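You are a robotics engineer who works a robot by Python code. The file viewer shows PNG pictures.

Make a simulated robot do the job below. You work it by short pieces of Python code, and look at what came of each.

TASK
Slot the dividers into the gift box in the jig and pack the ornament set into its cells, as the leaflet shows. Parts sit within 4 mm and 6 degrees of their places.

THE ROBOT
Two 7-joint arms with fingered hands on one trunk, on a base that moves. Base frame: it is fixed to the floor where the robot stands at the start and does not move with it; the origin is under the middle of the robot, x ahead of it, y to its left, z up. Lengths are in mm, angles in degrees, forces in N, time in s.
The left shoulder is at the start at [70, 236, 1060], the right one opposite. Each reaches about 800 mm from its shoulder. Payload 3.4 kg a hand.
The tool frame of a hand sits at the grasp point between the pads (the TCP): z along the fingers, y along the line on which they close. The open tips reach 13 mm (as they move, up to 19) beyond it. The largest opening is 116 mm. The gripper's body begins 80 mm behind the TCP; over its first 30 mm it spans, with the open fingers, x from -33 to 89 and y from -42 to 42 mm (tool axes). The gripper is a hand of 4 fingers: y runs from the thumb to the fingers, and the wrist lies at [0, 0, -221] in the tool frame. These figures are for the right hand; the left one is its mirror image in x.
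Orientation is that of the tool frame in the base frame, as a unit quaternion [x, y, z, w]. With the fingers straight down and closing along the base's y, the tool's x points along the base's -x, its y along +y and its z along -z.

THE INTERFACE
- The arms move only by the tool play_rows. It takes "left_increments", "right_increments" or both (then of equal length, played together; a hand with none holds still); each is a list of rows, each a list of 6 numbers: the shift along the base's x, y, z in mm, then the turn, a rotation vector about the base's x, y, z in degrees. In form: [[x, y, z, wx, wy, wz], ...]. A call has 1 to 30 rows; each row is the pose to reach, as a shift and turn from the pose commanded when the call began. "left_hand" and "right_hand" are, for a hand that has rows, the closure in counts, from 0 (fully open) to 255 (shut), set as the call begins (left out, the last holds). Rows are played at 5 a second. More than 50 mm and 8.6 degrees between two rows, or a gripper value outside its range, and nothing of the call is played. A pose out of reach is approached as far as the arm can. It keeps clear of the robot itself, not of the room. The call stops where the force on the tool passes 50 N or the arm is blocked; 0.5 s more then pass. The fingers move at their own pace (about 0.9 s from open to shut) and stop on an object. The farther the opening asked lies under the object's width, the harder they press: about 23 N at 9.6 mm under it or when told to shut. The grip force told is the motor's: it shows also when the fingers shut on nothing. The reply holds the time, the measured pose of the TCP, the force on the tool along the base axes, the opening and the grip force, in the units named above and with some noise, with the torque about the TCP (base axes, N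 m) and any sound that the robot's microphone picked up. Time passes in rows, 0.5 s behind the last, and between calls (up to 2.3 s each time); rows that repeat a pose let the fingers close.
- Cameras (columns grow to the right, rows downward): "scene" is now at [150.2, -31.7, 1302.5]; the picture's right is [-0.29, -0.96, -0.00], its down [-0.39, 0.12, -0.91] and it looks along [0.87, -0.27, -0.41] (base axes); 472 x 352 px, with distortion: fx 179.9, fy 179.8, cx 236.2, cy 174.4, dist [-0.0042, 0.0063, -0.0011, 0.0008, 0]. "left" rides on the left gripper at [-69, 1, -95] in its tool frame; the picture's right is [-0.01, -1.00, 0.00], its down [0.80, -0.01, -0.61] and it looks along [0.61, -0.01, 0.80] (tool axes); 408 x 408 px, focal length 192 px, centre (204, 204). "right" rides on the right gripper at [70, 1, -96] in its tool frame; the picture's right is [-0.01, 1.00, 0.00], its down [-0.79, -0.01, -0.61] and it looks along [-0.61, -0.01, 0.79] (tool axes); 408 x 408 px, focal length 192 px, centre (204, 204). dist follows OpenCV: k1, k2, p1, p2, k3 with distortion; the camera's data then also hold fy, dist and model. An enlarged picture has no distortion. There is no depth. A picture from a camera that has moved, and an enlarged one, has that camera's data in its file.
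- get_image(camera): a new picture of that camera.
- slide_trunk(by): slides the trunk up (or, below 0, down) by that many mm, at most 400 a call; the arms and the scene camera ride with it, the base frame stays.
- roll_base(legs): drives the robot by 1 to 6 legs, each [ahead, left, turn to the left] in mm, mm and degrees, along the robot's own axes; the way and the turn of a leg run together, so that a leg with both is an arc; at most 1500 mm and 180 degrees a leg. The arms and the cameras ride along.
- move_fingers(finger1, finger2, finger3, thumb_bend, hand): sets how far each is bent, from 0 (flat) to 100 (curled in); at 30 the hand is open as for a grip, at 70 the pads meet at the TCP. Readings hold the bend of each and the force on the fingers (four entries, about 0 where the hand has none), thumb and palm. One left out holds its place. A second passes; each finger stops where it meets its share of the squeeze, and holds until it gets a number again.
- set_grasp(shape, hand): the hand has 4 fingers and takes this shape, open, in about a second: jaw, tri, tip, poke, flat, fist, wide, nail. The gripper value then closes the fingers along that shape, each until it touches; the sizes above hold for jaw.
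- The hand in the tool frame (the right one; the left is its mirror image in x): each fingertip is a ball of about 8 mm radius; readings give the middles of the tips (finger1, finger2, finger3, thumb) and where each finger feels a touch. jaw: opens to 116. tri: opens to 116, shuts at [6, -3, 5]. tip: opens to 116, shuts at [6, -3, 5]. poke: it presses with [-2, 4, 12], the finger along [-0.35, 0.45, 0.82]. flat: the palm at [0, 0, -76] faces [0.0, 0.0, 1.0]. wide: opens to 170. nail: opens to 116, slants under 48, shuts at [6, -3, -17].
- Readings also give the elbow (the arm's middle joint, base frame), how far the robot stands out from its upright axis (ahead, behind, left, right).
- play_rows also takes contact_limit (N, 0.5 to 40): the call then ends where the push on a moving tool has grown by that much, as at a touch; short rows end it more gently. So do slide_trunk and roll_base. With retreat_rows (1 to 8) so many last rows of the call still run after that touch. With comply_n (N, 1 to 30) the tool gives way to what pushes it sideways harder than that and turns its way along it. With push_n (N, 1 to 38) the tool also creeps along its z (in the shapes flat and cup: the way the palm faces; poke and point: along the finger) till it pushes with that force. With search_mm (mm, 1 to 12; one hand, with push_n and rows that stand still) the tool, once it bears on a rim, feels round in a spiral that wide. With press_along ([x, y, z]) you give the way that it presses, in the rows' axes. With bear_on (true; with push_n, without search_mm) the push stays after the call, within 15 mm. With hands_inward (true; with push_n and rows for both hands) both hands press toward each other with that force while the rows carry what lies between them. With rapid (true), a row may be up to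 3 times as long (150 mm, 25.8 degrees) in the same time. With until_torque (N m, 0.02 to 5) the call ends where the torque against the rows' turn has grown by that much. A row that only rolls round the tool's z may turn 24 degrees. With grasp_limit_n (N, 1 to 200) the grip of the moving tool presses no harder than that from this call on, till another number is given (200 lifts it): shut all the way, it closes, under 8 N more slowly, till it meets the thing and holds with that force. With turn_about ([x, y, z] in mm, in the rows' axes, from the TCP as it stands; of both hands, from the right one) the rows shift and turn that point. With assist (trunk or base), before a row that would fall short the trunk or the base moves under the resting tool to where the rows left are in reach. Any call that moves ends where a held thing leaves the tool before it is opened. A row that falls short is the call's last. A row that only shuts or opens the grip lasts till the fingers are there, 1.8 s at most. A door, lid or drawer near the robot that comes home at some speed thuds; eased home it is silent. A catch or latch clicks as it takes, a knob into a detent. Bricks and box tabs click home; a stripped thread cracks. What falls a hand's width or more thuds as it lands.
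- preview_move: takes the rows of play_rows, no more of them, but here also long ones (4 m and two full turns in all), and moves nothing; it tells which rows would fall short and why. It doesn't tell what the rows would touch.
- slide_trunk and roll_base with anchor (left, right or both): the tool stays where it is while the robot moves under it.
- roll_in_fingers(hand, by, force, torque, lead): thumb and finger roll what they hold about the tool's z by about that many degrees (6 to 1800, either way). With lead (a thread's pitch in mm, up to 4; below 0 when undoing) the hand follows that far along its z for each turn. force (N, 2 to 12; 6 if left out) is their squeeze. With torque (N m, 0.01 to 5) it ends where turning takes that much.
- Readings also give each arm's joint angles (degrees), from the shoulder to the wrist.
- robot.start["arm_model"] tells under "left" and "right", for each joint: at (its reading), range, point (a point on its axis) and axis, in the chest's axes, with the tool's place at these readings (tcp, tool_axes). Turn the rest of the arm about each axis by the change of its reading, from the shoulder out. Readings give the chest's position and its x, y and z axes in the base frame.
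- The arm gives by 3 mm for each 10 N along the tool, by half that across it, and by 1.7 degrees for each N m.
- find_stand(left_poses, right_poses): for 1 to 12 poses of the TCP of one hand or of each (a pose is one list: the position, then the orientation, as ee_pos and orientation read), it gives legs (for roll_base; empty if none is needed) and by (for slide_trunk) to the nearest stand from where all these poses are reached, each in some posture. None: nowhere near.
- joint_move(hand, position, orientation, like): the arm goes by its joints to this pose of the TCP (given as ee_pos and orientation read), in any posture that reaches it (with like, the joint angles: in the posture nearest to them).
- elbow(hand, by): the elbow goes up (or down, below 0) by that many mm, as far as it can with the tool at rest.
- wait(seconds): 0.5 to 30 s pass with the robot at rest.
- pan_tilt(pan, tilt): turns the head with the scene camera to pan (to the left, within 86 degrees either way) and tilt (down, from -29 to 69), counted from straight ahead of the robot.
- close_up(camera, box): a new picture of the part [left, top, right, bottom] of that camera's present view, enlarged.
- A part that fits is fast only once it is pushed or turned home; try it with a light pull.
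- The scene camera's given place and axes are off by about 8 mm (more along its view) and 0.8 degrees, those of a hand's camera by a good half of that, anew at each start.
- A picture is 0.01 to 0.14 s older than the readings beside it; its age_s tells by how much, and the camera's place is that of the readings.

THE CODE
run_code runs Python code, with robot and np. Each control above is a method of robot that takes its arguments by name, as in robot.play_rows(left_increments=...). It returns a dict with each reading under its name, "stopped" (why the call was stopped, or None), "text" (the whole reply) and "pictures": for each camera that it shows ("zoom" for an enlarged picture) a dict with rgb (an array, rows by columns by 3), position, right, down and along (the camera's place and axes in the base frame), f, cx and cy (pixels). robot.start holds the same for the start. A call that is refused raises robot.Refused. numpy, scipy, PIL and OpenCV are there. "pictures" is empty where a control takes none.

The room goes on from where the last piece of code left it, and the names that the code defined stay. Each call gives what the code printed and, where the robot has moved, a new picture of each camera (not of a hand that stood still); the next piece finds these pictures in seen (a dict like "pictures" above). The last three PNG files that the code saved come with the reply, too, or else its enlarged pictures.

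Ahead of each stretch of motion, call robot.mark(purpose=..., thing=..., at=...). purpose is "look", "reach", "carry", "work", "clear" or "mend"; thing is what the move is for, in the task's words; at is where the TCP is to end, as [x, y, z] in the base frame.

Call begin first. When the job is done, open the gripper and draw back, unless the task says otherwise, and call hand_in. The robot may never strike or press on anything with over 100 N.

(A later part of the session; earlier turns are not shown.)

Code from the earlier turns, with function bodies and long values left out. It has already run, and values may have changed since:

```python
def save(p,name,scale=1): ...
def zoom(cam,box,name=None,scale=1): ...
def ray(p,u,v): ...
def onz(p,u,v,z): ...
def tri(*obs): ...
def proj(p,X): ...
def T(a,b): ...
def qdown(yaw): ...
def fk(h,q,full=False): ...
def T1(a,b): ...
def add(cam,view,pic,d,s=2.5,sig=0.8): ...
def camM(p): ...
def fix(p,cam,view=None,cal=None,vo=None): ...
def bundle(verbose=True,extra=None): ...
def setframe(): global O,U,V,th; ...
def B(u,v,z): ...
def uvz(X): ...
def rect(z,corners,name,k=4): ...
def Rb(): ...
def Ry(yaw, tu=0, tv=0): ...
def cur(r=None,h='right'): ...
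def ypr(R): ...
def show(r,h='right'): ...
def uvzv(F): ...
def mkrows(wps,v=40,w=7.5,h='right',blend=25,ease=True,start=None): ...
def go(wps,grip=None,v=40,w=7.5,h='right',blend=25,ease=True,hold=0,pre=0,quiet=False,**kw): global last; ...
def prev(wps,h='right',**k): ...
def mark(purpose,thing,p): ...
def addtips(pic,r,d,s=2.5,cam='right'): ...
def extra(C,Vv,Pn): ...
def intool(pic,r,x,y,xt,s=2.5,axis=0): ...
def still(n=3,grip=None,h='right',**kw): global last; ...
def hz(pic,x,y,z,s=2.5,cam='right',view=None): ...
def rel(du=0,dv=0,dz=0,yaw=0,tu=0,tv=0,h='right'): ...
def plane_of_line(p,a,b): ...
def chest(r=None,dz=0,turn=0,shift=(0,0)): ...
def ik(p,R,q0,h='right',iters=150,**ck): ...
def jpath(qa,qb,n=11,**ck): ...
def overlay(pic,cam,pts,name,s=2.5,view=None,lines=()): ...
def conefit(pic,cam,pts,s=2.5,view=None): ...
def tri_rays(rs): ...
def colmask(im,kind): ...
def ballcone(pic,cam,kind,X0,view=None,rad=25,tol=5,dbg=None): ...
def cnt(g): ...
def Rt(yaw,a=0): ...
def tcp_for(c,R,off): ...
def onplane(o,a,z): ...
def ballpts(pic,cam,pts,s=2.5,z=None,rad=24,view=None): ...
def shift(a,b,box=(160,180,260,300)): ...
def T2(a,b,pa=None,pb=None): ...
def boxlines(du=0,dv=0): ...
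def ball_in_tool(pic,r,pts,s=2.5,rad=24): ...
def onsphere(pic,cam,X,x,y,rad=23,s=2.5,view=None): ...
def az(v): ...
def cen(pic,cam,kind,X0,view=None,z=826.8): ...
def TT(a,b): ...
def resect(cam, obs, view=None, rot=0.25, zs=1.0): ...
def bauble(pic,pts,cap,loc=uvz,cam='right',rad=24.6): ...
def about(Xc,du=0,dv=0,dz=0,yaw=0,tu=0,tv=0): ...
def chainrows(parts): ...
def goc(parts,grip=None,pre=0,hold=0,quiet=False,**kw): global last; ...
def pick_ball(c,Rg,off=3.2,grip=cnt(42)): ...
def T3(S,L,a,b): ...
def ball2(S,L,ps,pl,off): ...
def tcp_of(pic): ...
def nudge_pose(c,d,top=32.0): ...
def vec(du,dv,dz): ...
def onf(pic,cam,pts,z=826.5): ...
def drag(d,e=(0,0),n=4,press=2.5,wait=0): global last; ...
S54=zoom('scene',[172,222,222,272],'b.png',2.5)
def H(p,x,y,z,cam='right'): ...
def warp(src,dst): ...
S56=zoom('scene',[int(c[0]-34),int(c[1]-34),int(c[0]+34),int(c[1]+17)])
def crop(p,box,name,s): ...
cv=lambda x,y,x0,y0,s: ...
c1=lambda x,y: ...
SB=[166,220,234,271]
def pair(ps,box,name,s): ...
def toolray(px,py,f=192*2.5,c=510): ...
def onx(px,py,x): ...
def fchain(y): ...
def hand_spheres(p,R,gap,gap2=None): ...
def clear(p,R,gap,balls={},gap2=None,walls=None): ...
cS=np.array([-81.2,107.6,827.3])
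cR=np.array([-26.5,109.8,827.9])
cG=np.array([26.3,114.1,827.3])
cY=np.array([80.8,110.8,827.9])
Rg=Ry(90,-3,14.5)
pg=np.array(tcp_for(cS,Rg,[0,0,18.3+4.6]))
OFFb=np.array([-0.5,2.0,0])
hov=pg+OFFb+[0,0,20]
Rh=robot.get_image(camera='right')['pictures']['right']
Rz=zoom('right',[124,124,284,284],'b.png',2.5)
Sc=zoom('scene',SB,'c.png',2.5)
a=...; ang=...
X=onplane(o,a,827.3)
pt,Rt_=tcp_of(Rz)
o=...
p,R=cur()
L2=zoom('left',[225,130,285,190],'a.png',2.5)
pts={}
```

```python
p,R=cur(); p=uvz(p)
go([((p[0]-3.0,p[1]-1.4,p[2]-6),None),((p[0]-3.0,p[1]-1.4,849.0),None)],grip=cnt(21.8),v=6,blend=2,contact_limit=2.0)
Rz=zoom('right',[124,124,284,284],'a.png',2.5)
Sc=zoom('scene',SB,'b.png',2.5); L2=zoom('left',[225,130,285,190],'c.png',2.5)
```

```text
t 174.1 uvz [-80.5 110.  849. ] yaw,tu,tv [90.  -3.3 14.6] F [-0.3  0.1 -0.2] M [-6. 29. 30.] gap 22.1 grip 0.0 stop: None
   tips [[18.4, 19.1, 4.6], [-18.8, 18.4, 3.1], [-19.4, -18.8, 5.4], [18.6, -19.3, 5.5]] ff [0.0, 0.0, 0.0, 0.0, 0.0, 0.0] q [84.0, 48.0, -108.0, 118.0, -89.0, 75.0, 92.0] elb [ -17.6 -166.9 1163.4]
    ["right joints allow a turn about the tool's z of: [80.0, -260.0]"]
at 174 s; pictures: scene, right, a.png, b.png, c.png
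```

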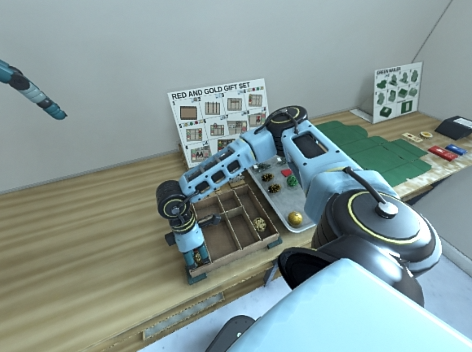

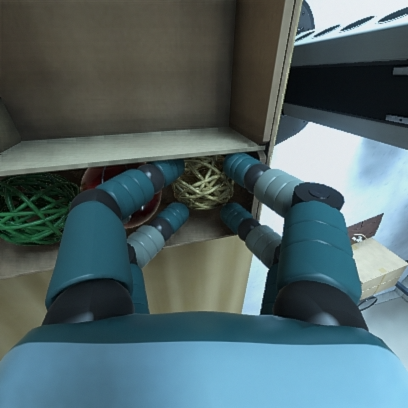

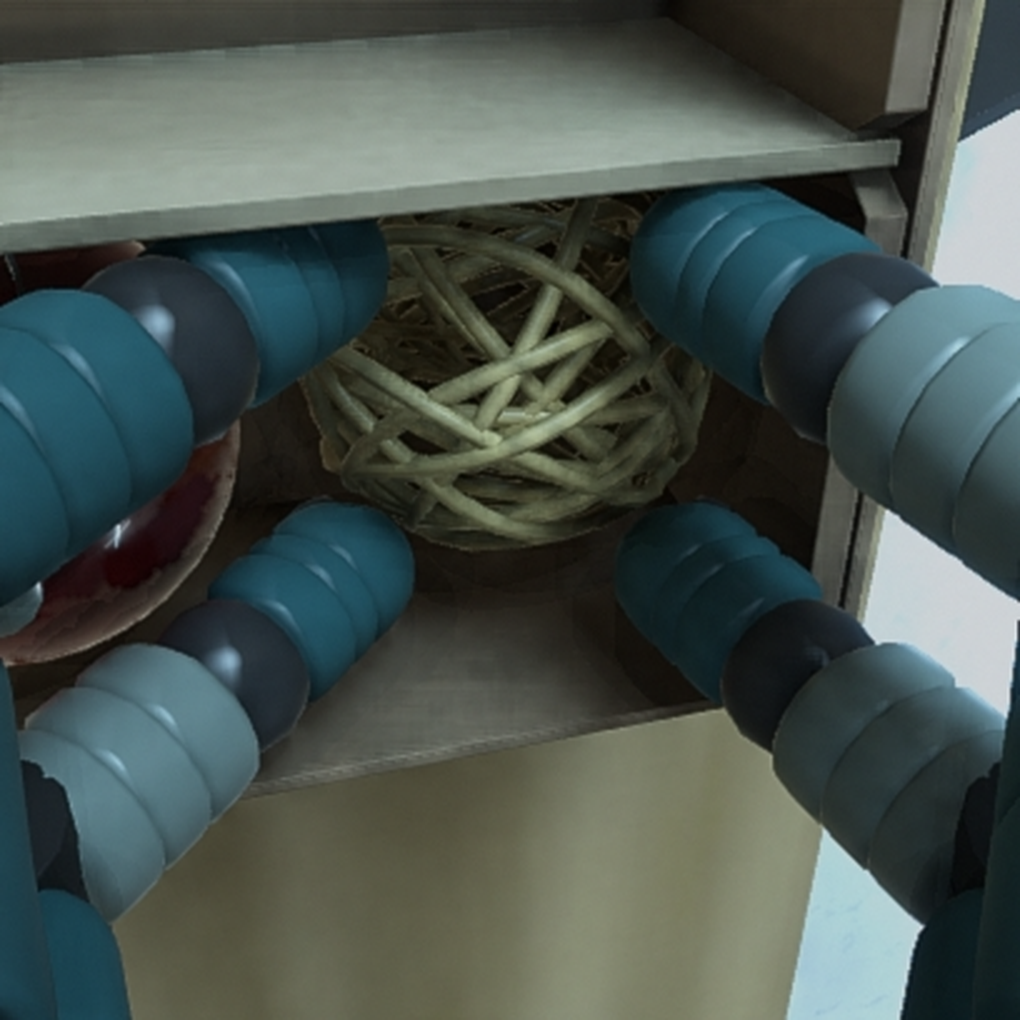

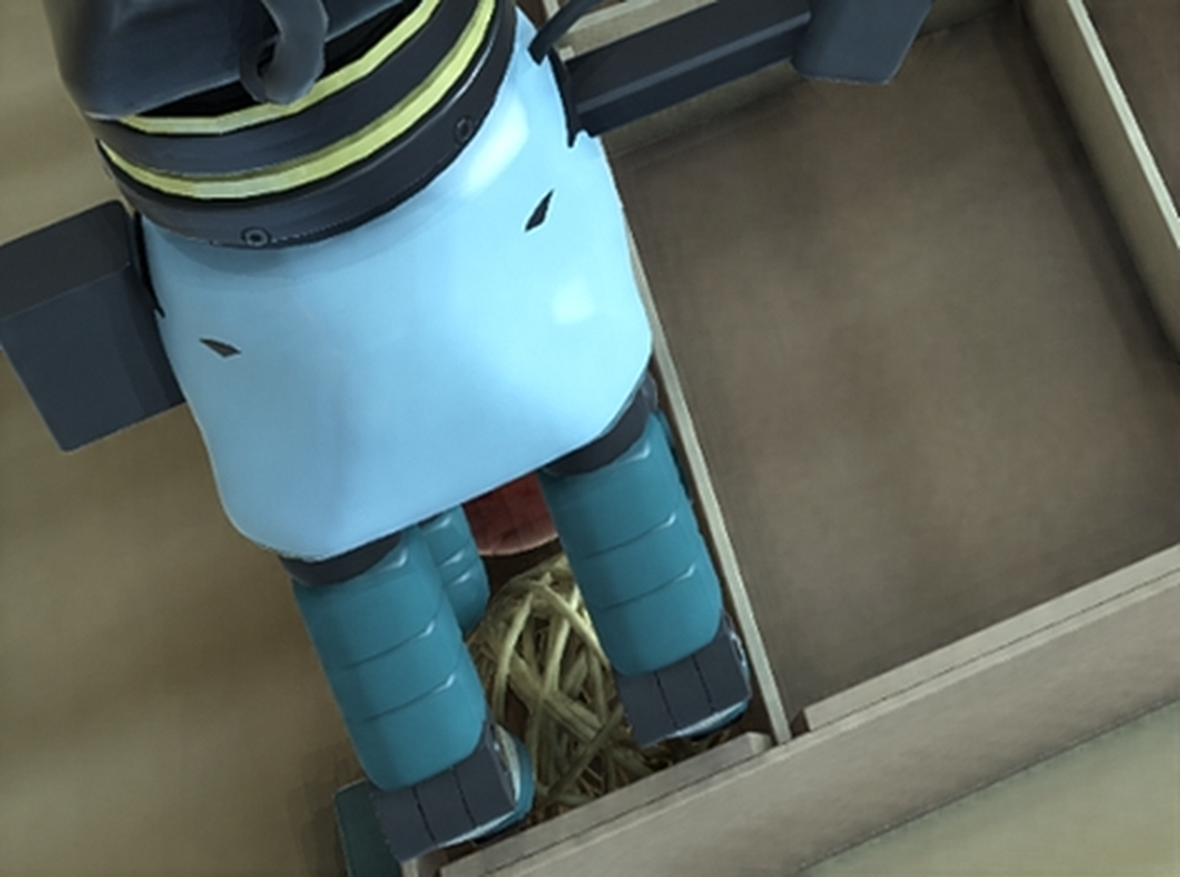

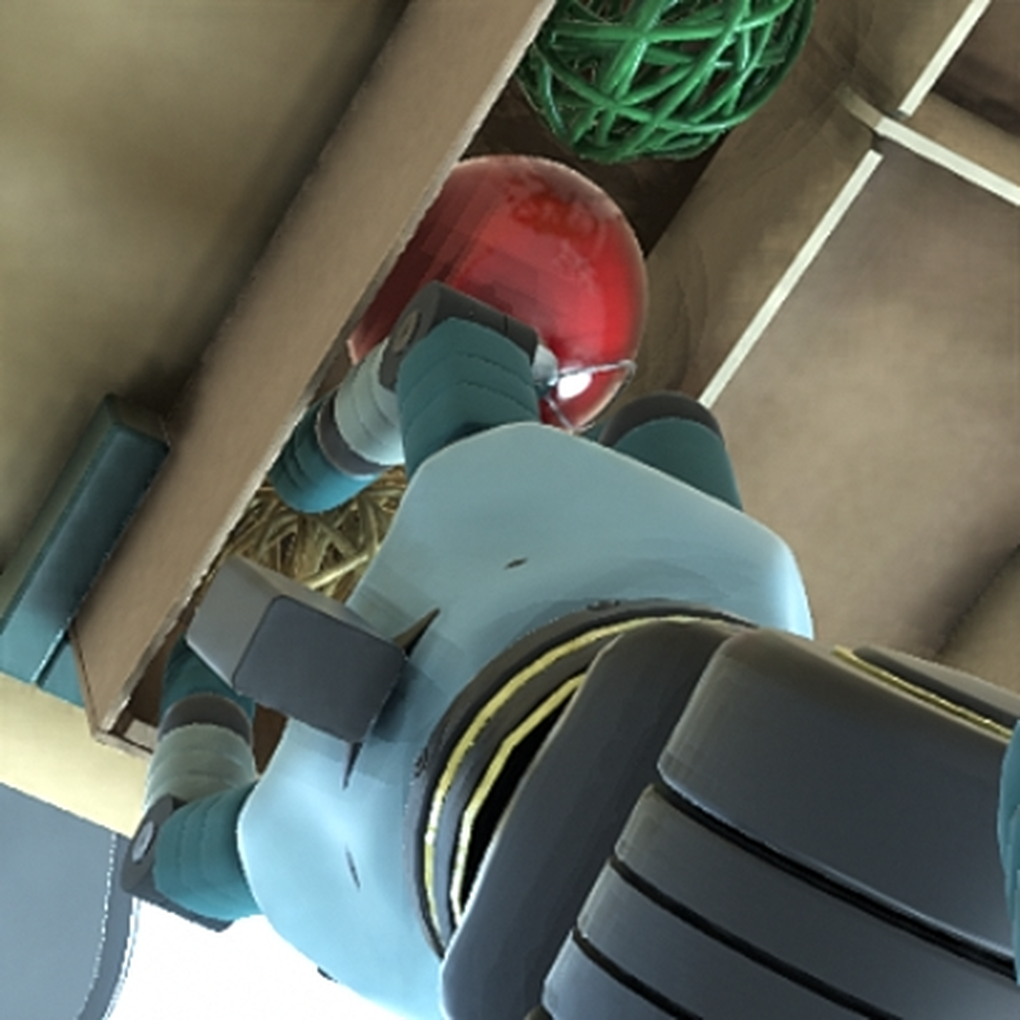

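```python
def intool(pic,X): pt,Rt_=tcp_of(pic); return np.round(Rt_.inv().apply(X-pt),1)
o,a,ang=conefit(Rz,'right',[(303,385),(325,460),(365,500),(430,540),(490,551),(560,540),(630,512),(680,470),(705,420),(712,375)])
X=onplane(o,a,827.3); print('ball',np.round(uvz(X),1),np.linalg.norm(X-o)*np.sin(ang),intool(Rz,X), 'd1',H(Rz,0,252,853.8),H(Rz,897,166,853.8),'liner',H(Rz,866,225,854.2),H(Rz,813,570,854.2),'tcp',uvz(tcp_of(Rz)[0]))
still(3,255,grasp_limit_n=1.5)
Rz2=zoom('right',[124,124,284,284],'a.png',2.5)
Sc2=zoom('scene',SB); pair([Sc,Sc2],(150,200,330,351),'b.png',4)
```

```text
ball [-83.  107.2 827.3] 23.300021404058704 [ 3.1 -0.9 22.4] d1 [-37.7  81.  853.8] [-111.7   81.1  853.8] liner [-109.4   86.1  854.2] [-109.6  124.2  854.2] tcp [-78.5 111.5 849. ]
t 175.3 uvz [-77.6 109.9 849.7] yaw,tu,tv [90.1 -3.2 14.5] F [1.2 0.4 2.6] M [-51.  51. -10.] gap 14.2 grip 1.5 stop: None
   tips [[19.7, 16.0, 5.4], [-18.6, 15.9, 4.3], [-18.9, -15.1, 4.1], [19.1, -14.1, 4.2]] ff [2.1, 1.8, 1.6, 0.1, 1.5, 0.1] q [84.0, 48.0, -108.0, 118.0, -89.0, 75.0, 93.0] elb [ -17.6 -166.9 1163.4]
    ["right joints allow a turn about the tool's z of: [80.0, -260.0]", 'right_mean force: [0.46, 0.39, 1.21]', 'right_touch: [[13.8, 14.8, 12.0], [-14.0, 15.6, 11.1], [-14.3, -13.7, 12.6], [14.1, -12.2, 11.0]]']
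at 175 s; pictures: scene, right, a.png, b.png
```

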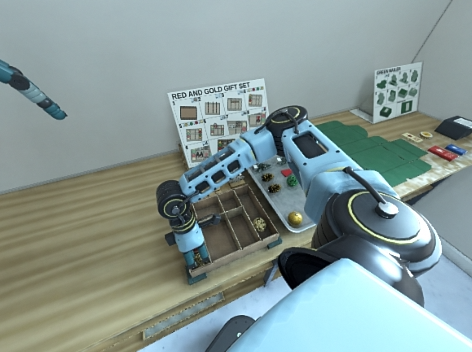

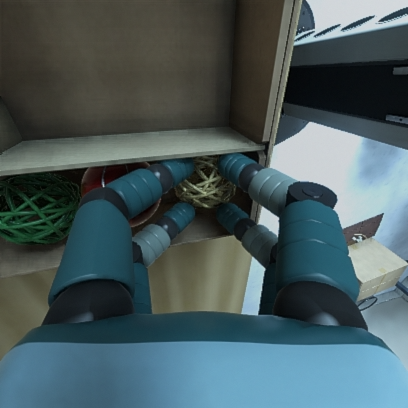

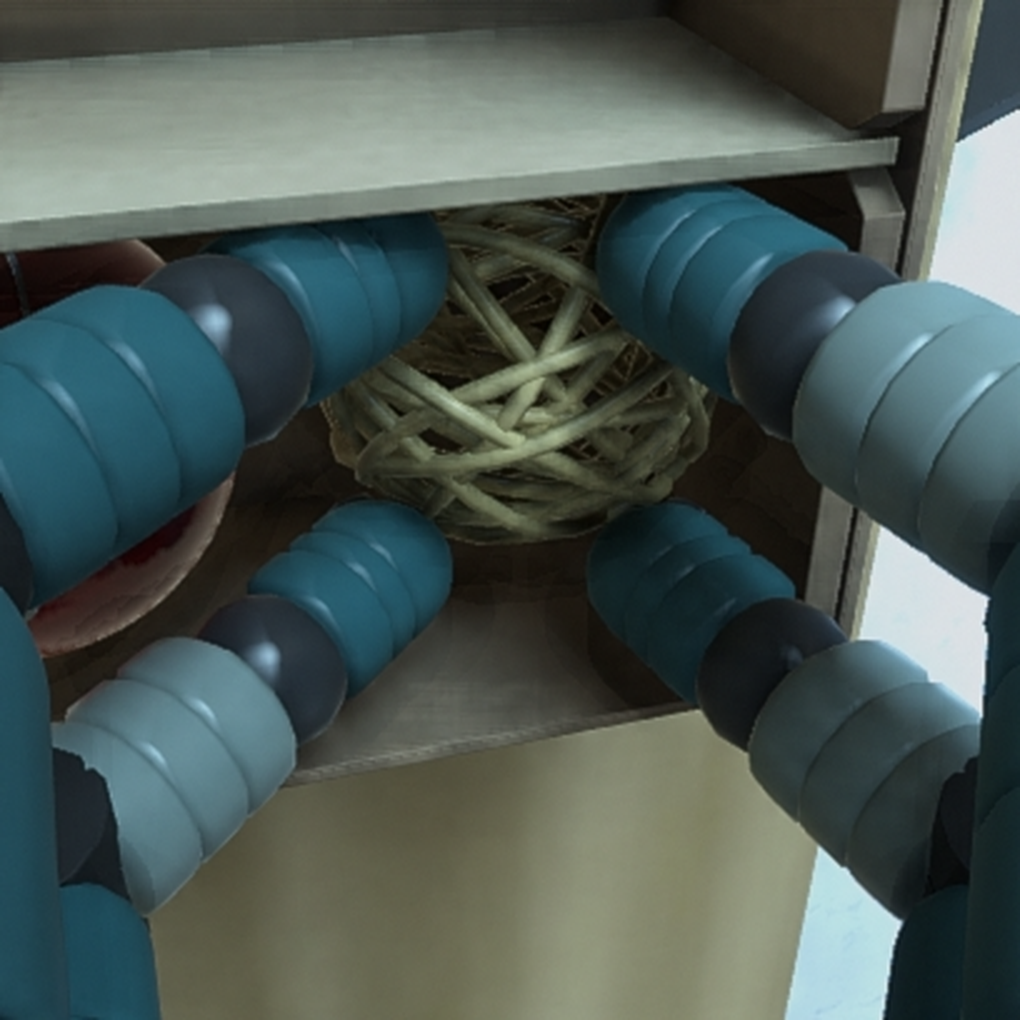

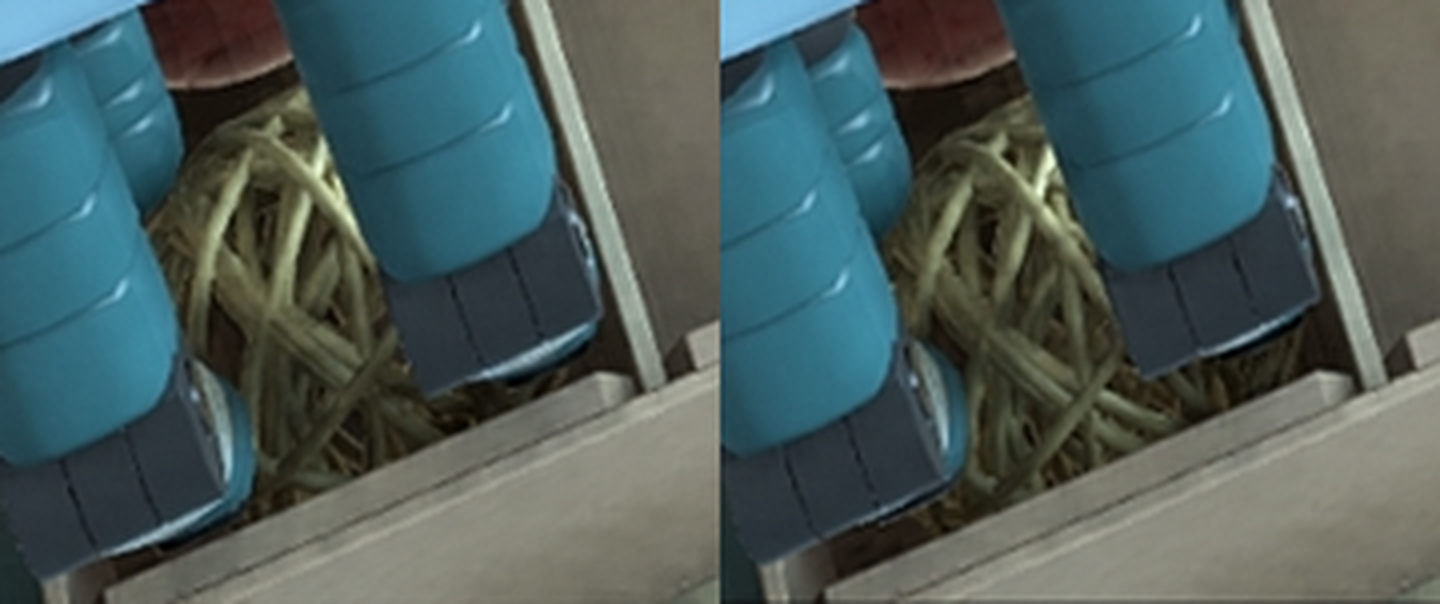

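```python
last=robot.play_rows(right_increments=[vec(0.8,1.5,0.5),vec(1.6,2.9,0.8),vec(1.6,2.9,0.8)]); show(last)
Rz3=zoom('right',[124,124,284,284],'a.png',2.5)
Sc3=zoom('scene',SB); pair([Sc,Sc2,Sc3],(150,200,330,351),'b.png',3)
```

```text
t 176.2 uvz [-77.1 111.7 850.9] yaw,tu,tv [90.  -3.4 14.5] F [-1.5 -1.5  2.3] M [-57.  30. -20.] gap 13.4 grip 1.4 stop: None
   tips [[19.7, 16.0, 5.4], [-19.1, 16.4, 4.7], [-19.3, -13.6, 4.8], [19.1, -14.1, 4.2]] ff [3.6, 1.0, 0.9, 0.0, 1.4, 0.0] q [84.0, 48.0, -107.0, 118.0, -89.0, 75.0, 92.0] elb [ -19.2 -166.5 1160.6]
    ["right joints allow a turn about the tool's z of: [80.0, -260.0]", 'right_touch: [[13.9, 15.7, 12.5], [-14.0, 14.8, 12.1], [-13.8, -14.6, 12.7], [14.1, -13.5, 10.8]]']
at 176 s; pictures: scene, a.png, b.png
```

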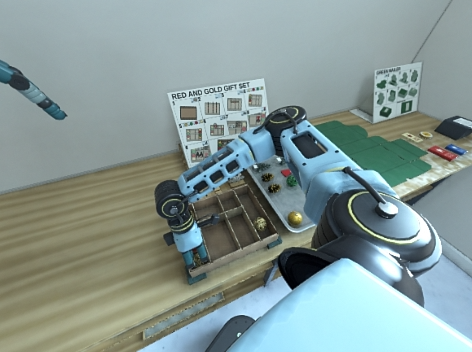

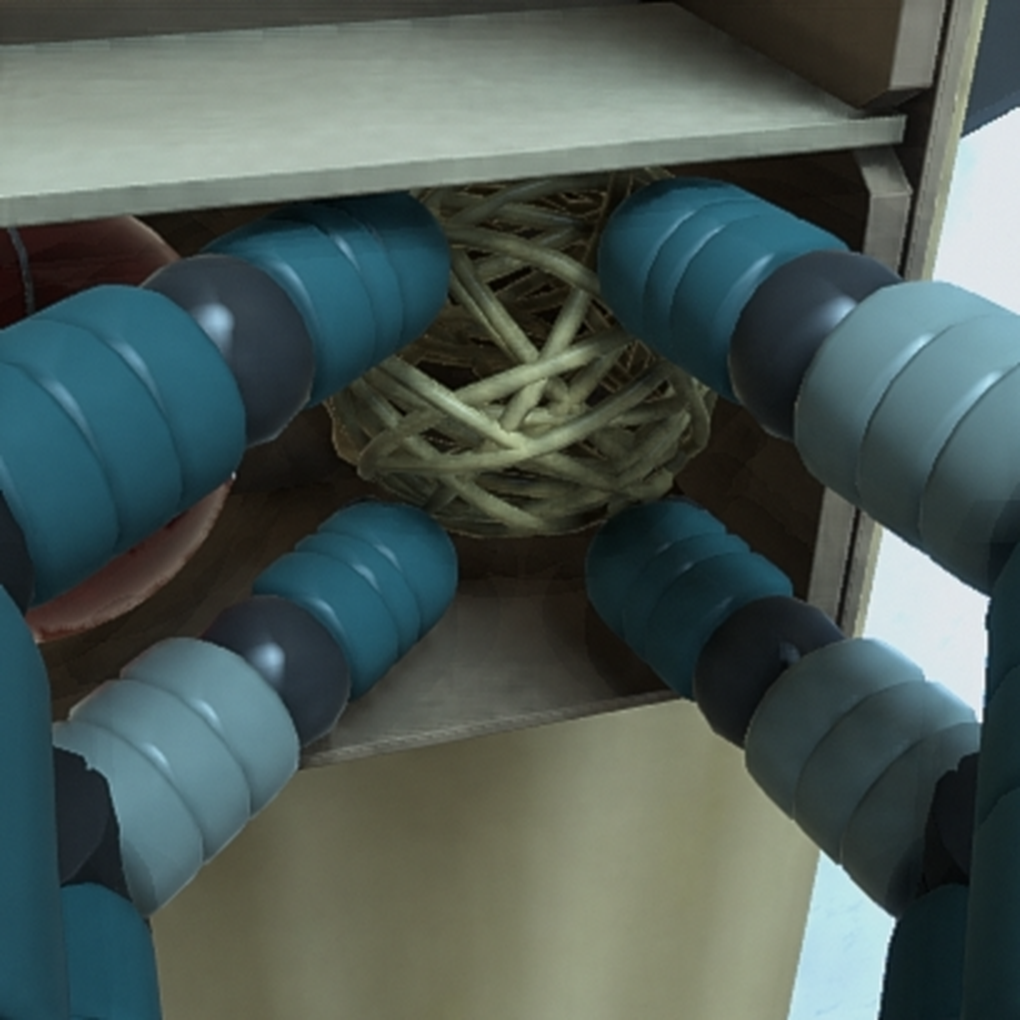

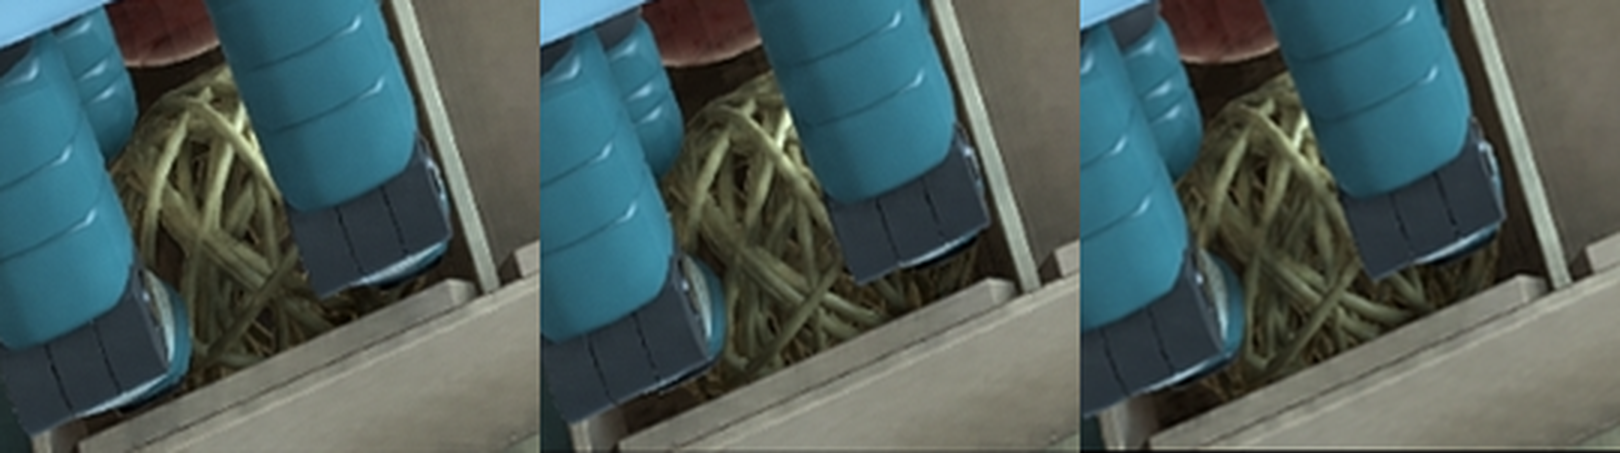

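```python
p,R=cur(); p=uvz(p)
for h in (10,13,15,17):
    Rg=Ry(90,4,0); y=np.sqrt(31.6**2-19**2-h*h); pg=np.array(tcp_for(cG,Rg,[0,0,h+4.6]))
    print(h,'gap %.1f'%(2*y-16),np.round(pg,1),clear(pg,Rg,2*y-16+4,{'red':(cR,24.6),'gold':(cY,24.6)}),'| end',clear(pg+[0,-2.7,0.5],Rg,2*y-16+4,{'red':(cR,24.6),'gold':(cY,24.6)}))
Rg=Ry(90,4,0)
mark('mend','green ball, left column',(25,113,848))
goc([([((p[0]+0.5,p[1]-0.8,p[2]+3),None),((p[0]+2,p[1]-0.8,p[2]+24),None)],dict(v=10,blend=2)),([((-50,111.5,880),None),((10,113,880),Rg),((24.5,113.5,871),Rg)],dict(v=22,blend=8))],grip=cnt(21),pre=1)
Rh=robot.get_image(camera='right')['pictures']['right']
Rz=zoom('right',[124,124,284,284],'a.png',2.5)
Sc4=zoom('scene',SB,'b.png',2.5); L2=zoom('left',[235,90,315,170],'c.png',2.5)
```

```text
10 gap 30.4 [ 26.3 113.1 841.9] {'leftwall': -1.1, 'red': -0.8, 'gold': 0.9, 'd1': 2.9} | end {'d1': 0.3, 'red': 0.8, 'leftwall': 1.6, 'gold': 2.6}
13 gap 27.3 [ 26.3 112.9 844.9] {'leftwall': -0.8, 'red': 1.7, 'd1': 3.1, 'gold': 3.4} | end {'d1': 0.5, 'leftwall': 1.9, 'red': 3.3, 'gold': 5.0}
15 gap 24.6 [ 26.3 112.7 846.9] {'leftwall': -0.7, 'd1': 3.2, 'red': 3.6, 'gold': 5.3} | end {'d1': 0.6, 'leftwall': 2.0, 'red': 5.2}
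17 gap 21.3 [ 26.3 112.6 848.8] {'leftwall': -0.6, 'd1': 3.4, 'red': 5.8} | end {'d1': 0.7, 'leftwall': 2.1}
t 179.7 uvz [ 24.3 114.7 870.3] yaw,tu,tv [89.9  3.9  0.4] F [ 0.3 -0.1  0.3] M [ 22.  -6. -10.] gap 21.1 grip 0.0 stop: None
   tips [[19.1, 18.1, 5.6], [-18.7, 18.1, 4.4], [-19.2, -18.0, 4.6], [18.9, -19.8, 5.1]] ff [0.0, 0.1, 0.1, 0.1, 0.0, 0.1] q [89.0, 54.0, -106.0, 114.0, -98.0, 71.0, 86.0] elb [ -24.5 -187.2 1173.3]
    ["right joints allow a turn about the tool's z of: [80.0, -250.0]"]
at 180 s; pictures: scene, right, a.png, b.png, c.png
```

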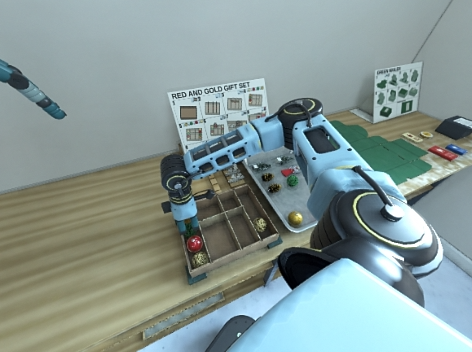

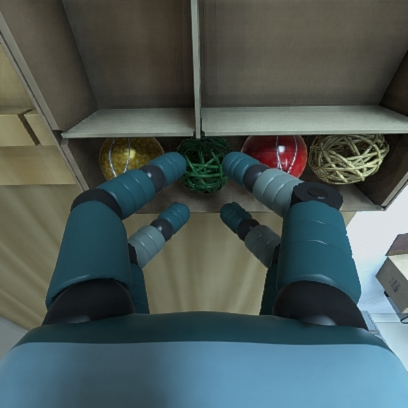

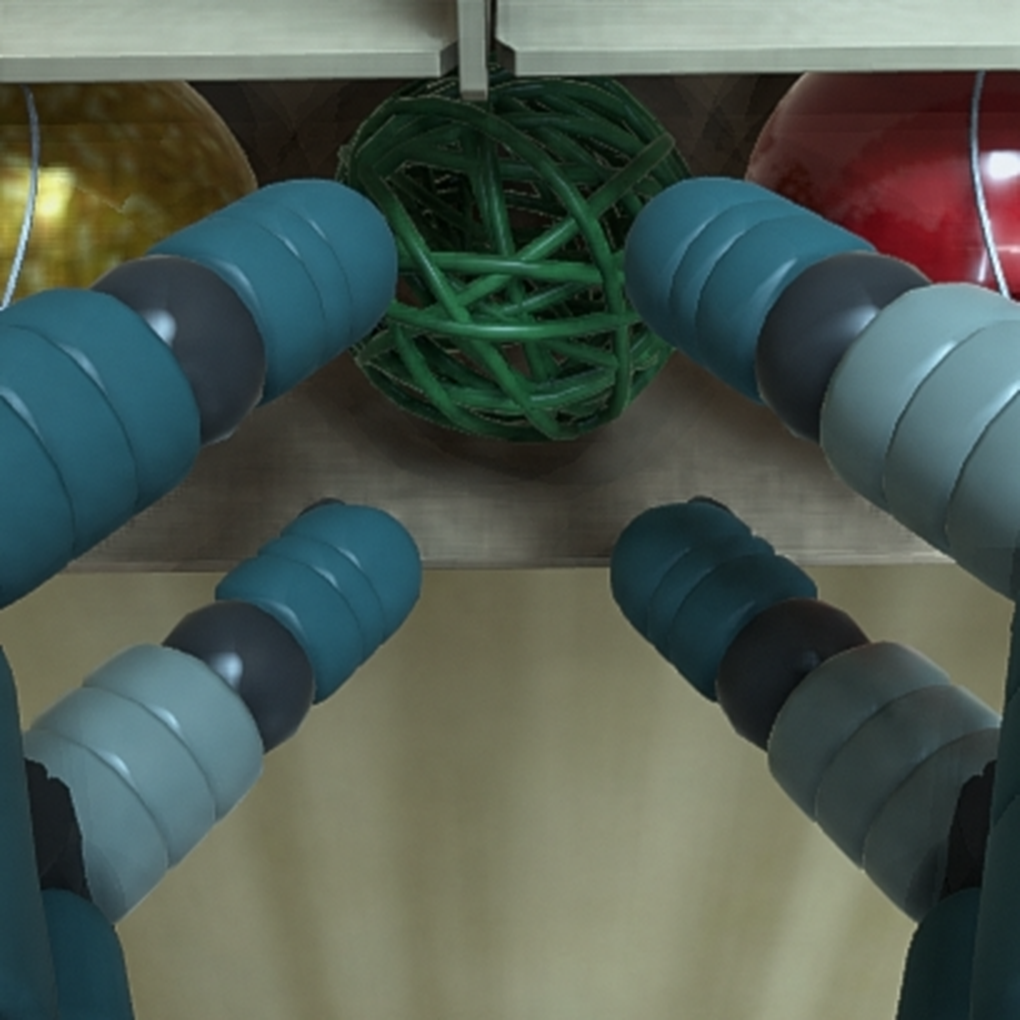

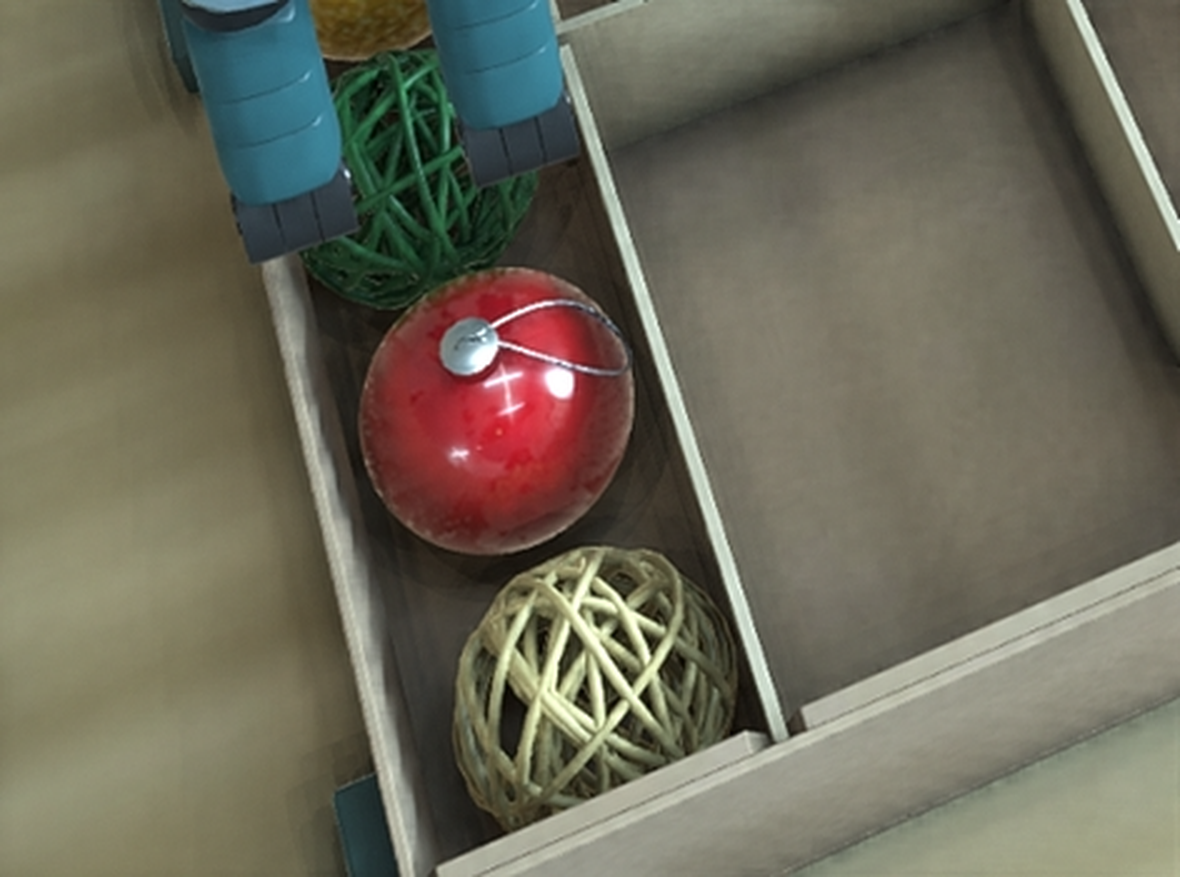

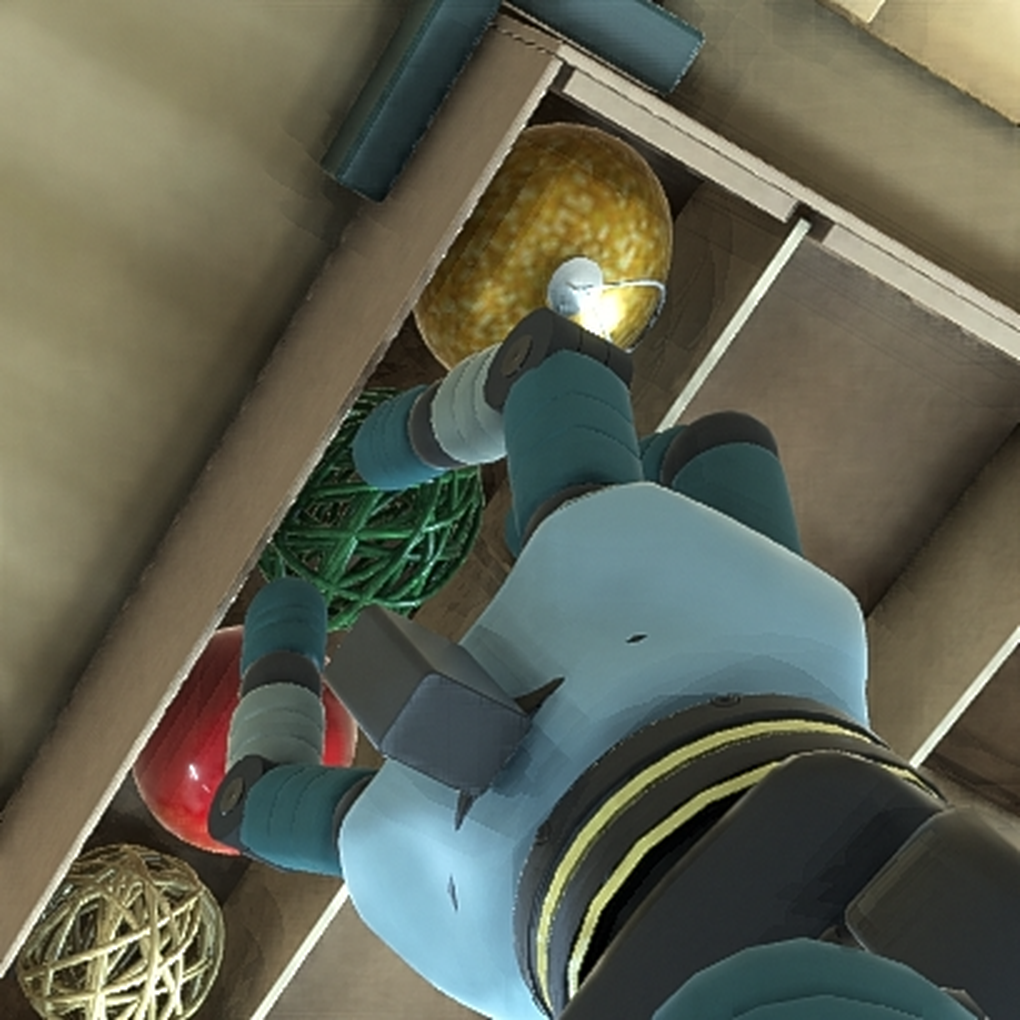

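```python
print('d1',H(Sc4,781,738,853.8,'scene'),H(Sc4,567,52,853.8,'scene'),'wall in',H(Sc4,420,870,855.2,'scene'),'liner',H(Sc4,437,866,854.2,'scene'),H(Sc4,747,732,854.2,'scene'))
o,a,ang=conefit(Sc4,'scene',[(453,735),(457,670),(478,622),(510,582),(570,549),(640,548),(690,580),(722,615),(738,665),(733,720),(473,800),(503,828)])
X=onplane(o,a,827.3); print('straw',np.round(uvz(X),1),np.linalg.norm(X-o)*np.sin(ang))
o,a,ang=conefit(Sc4,'scene',[(360,425),(372,368),(410,308),(465,275),(515,267),(575,285),(634,385),(620,465),(575,522),(490,555),(420,535),(378,490)])
X=onplane(o,a,827.9); print('red',np.round(uvz(X),1),np.linalg.norm(X-o)*np.sin(ang))
pair([S54,S56,Sc4],(170,180,350,350),'a.png',3)
```

```text
d1 [-112.8   81.2  853.8] [ 21.8  80.9 853.8] wall in [-109.5  139.8  855.2] liner [-109.7  137.3  854.2] [-109.8   86.1  854.2]
straw [-84.6 108.4 827.3] 24.315186943443692
red [-28.5 111.1 827.9] 24.619118360795465
at 180 s; pictures: a.png
```

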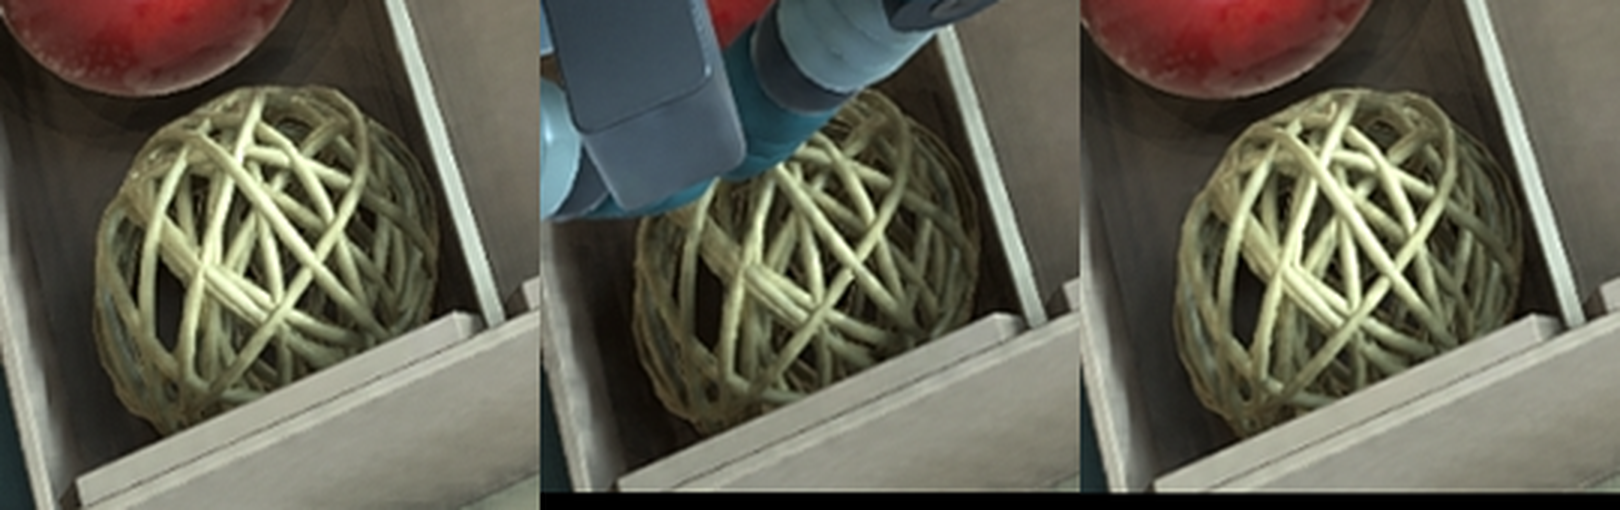

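```python
o,a,ang=conefit(Rz,'right',[(337,165),(365,118),(420,82),(500,68),(610,80),(660,120),(690,172),(355,360),(400,408),(480,437),(570,437),(630,405),(672,355)])
X=onplane(o,a,827.0); print('ball',np.round(uvz(X),1),np.linalg.norm(X-o)*np.sin(ang),intool(Rz,X),uvz(o+a*24.1/np.sin(ang)))
print('d1 far',H(Rz,10,82,853.8),H(Rz,1000,69,853.8),'cross',H(Rz,473,20,853.8),'wall outer',H(Rz,80,572,855.2),H(Rz,940,563,855.2),'tcp',uvz(tcp_of(Rz)[0]))
p,R=cur(); pts={}
for i,S_ in enumerate(hand_spheres(uvz(p),R,21)):
    for j in (0,4,14): pts['%d.%d'%(i,j)]=B(*S_[j,:3])
overlay(L2,'left',pts,'a.png',lines=boxlines()); overlay(Sc4,'scene',pts,'b.png',lines=boxlines())
for sx,(x,y) in ((-19,(295,225)),(19,(520,148))):
    Xm=uvz(p+R.apply([sx,52,-36])); print(np.round(Xm,1),H(Sc4,x,y,Xm[2],'scene'))
```

```text
ball [ 24.6 115.1 827. ] 23.700133932977874 [ 3.2 -0.2 44.4] [ 24.6 116.4 824.7]
d1 far [ 70.3  81.5 853.8] [-20.1  81.4 853.8] cross [ 27.7  76.4 853.8] wall outer [ 78.3 142.3 855.2] [-27.5 142.2 855.2] tcp [ 24.5 115.2 871.5]
[-27.4 131.3 907.8] [-23.7 131.  907.8]
[-27.5  93.4 905.3] [-23.4  93.5 905.3]
at 180 s; pictures: a.png, b.png
```

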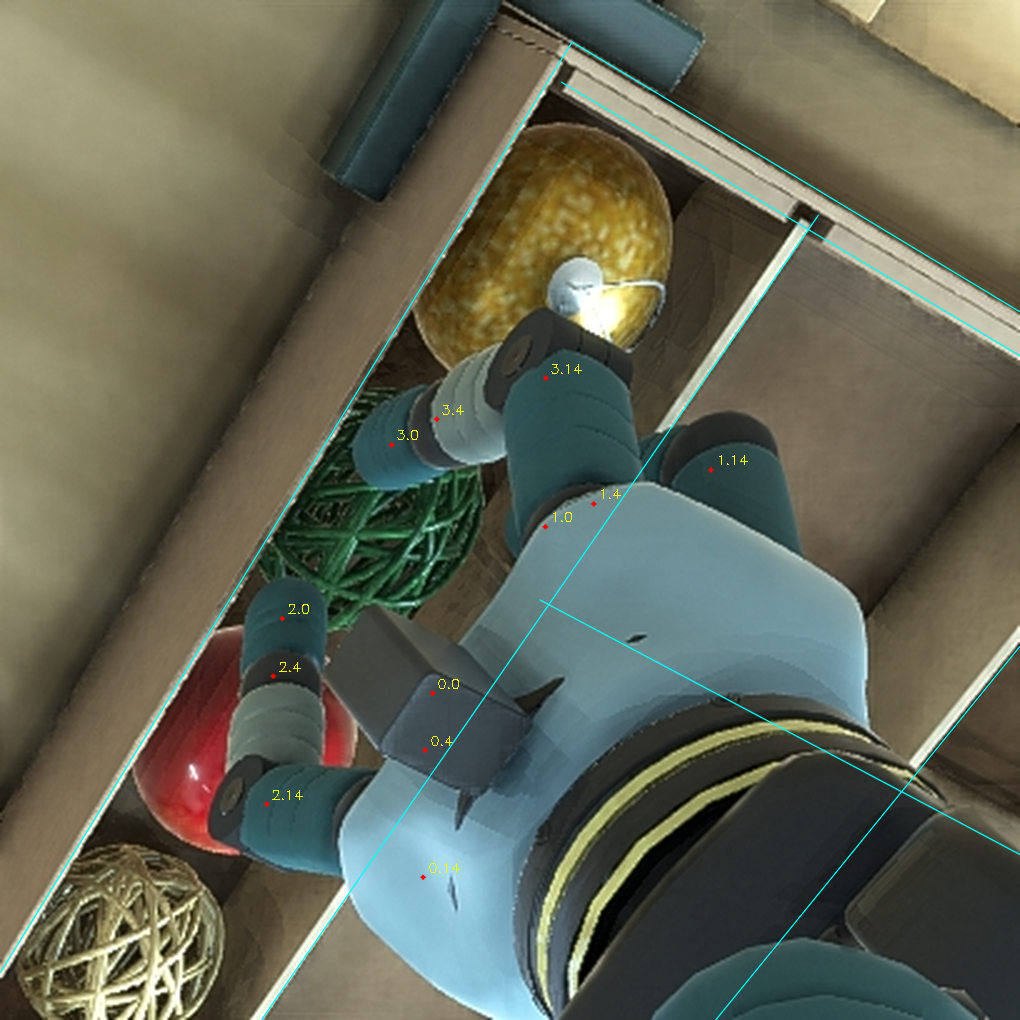

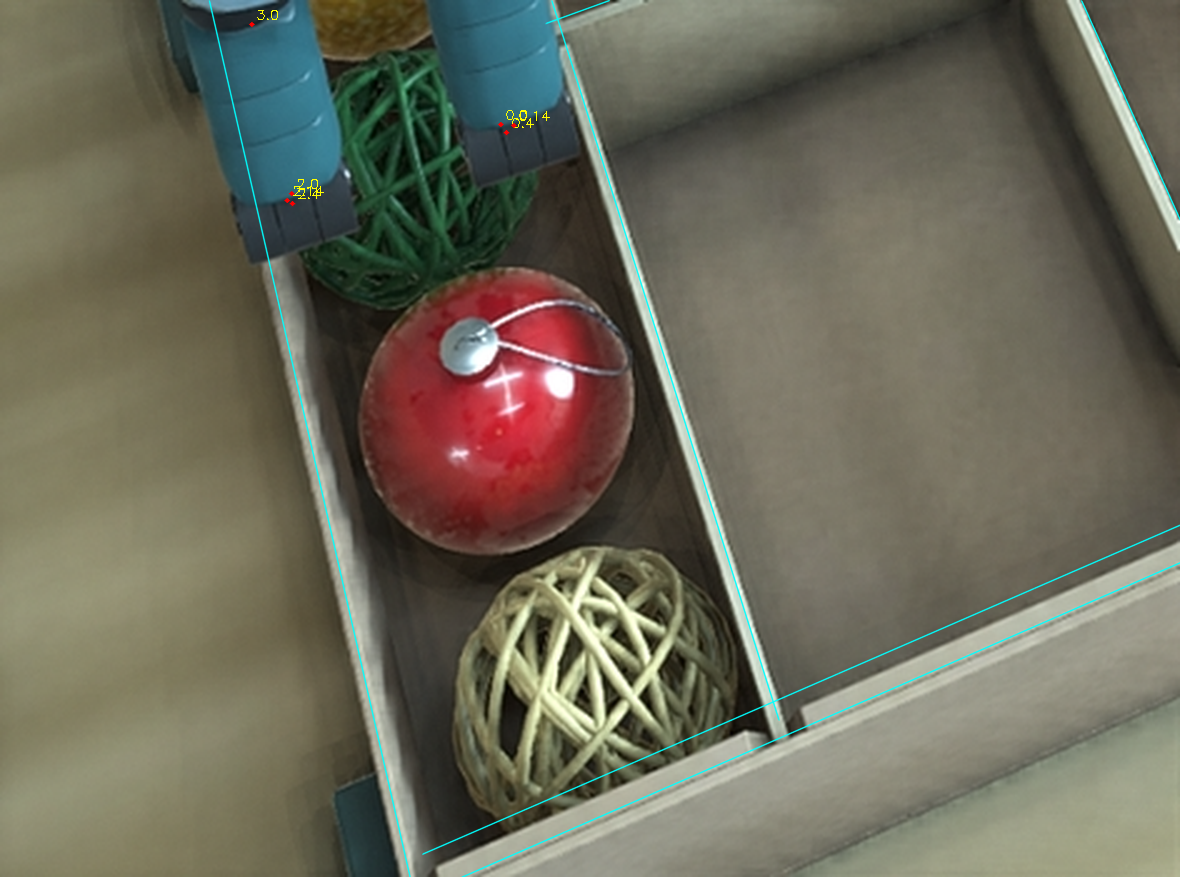

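```python
p,R=cur(); p=uvz(p)
go([((p[0]+0.8,p[1]-1.2,p[2]-8),None),((p[0]+0.8,p[1]-1.2,841.2),None)],grip=cnt(33),v=6,blend=2,contact_limit=2.0)
Rz=zoom('right',[124,124,284,284],'a.png',2.5)
SB2=[158,190,226,241]
Sd=zoom('scene',SB2,'b.png',2.5); L2=zoom('left',[235,90,315,170],'c.png',2.5)
```

```text
t 181.4 uvz [ 25.8 112.7 842.3] yaw,tu,tv [89.9  3.9  0.4] F [ 0.6  0.  -0.5] M [ 18.  14. -10.] gap 33.0 grip 0.0 stop: None
   tips [[19.5, 25.4, 5.6], [-19.7, 24.0, 5.7], [-18.6, -25.5, 5.1], [19.7, -23.3, 4.7]] ff [0.1, 0.1, 0.1, 0.0, 0.0, 0.1] q [86.0, 52.0, -108.0, 112.0, -100.0, 68.0, 86.0] elb [ -23.8 -189.1 1168. ]
    ["right joints allow a turn about the tool's z of: [80.0, -260.0]"]
at 181 s; pictures: scene, right, a.png, b.png, c.png
```

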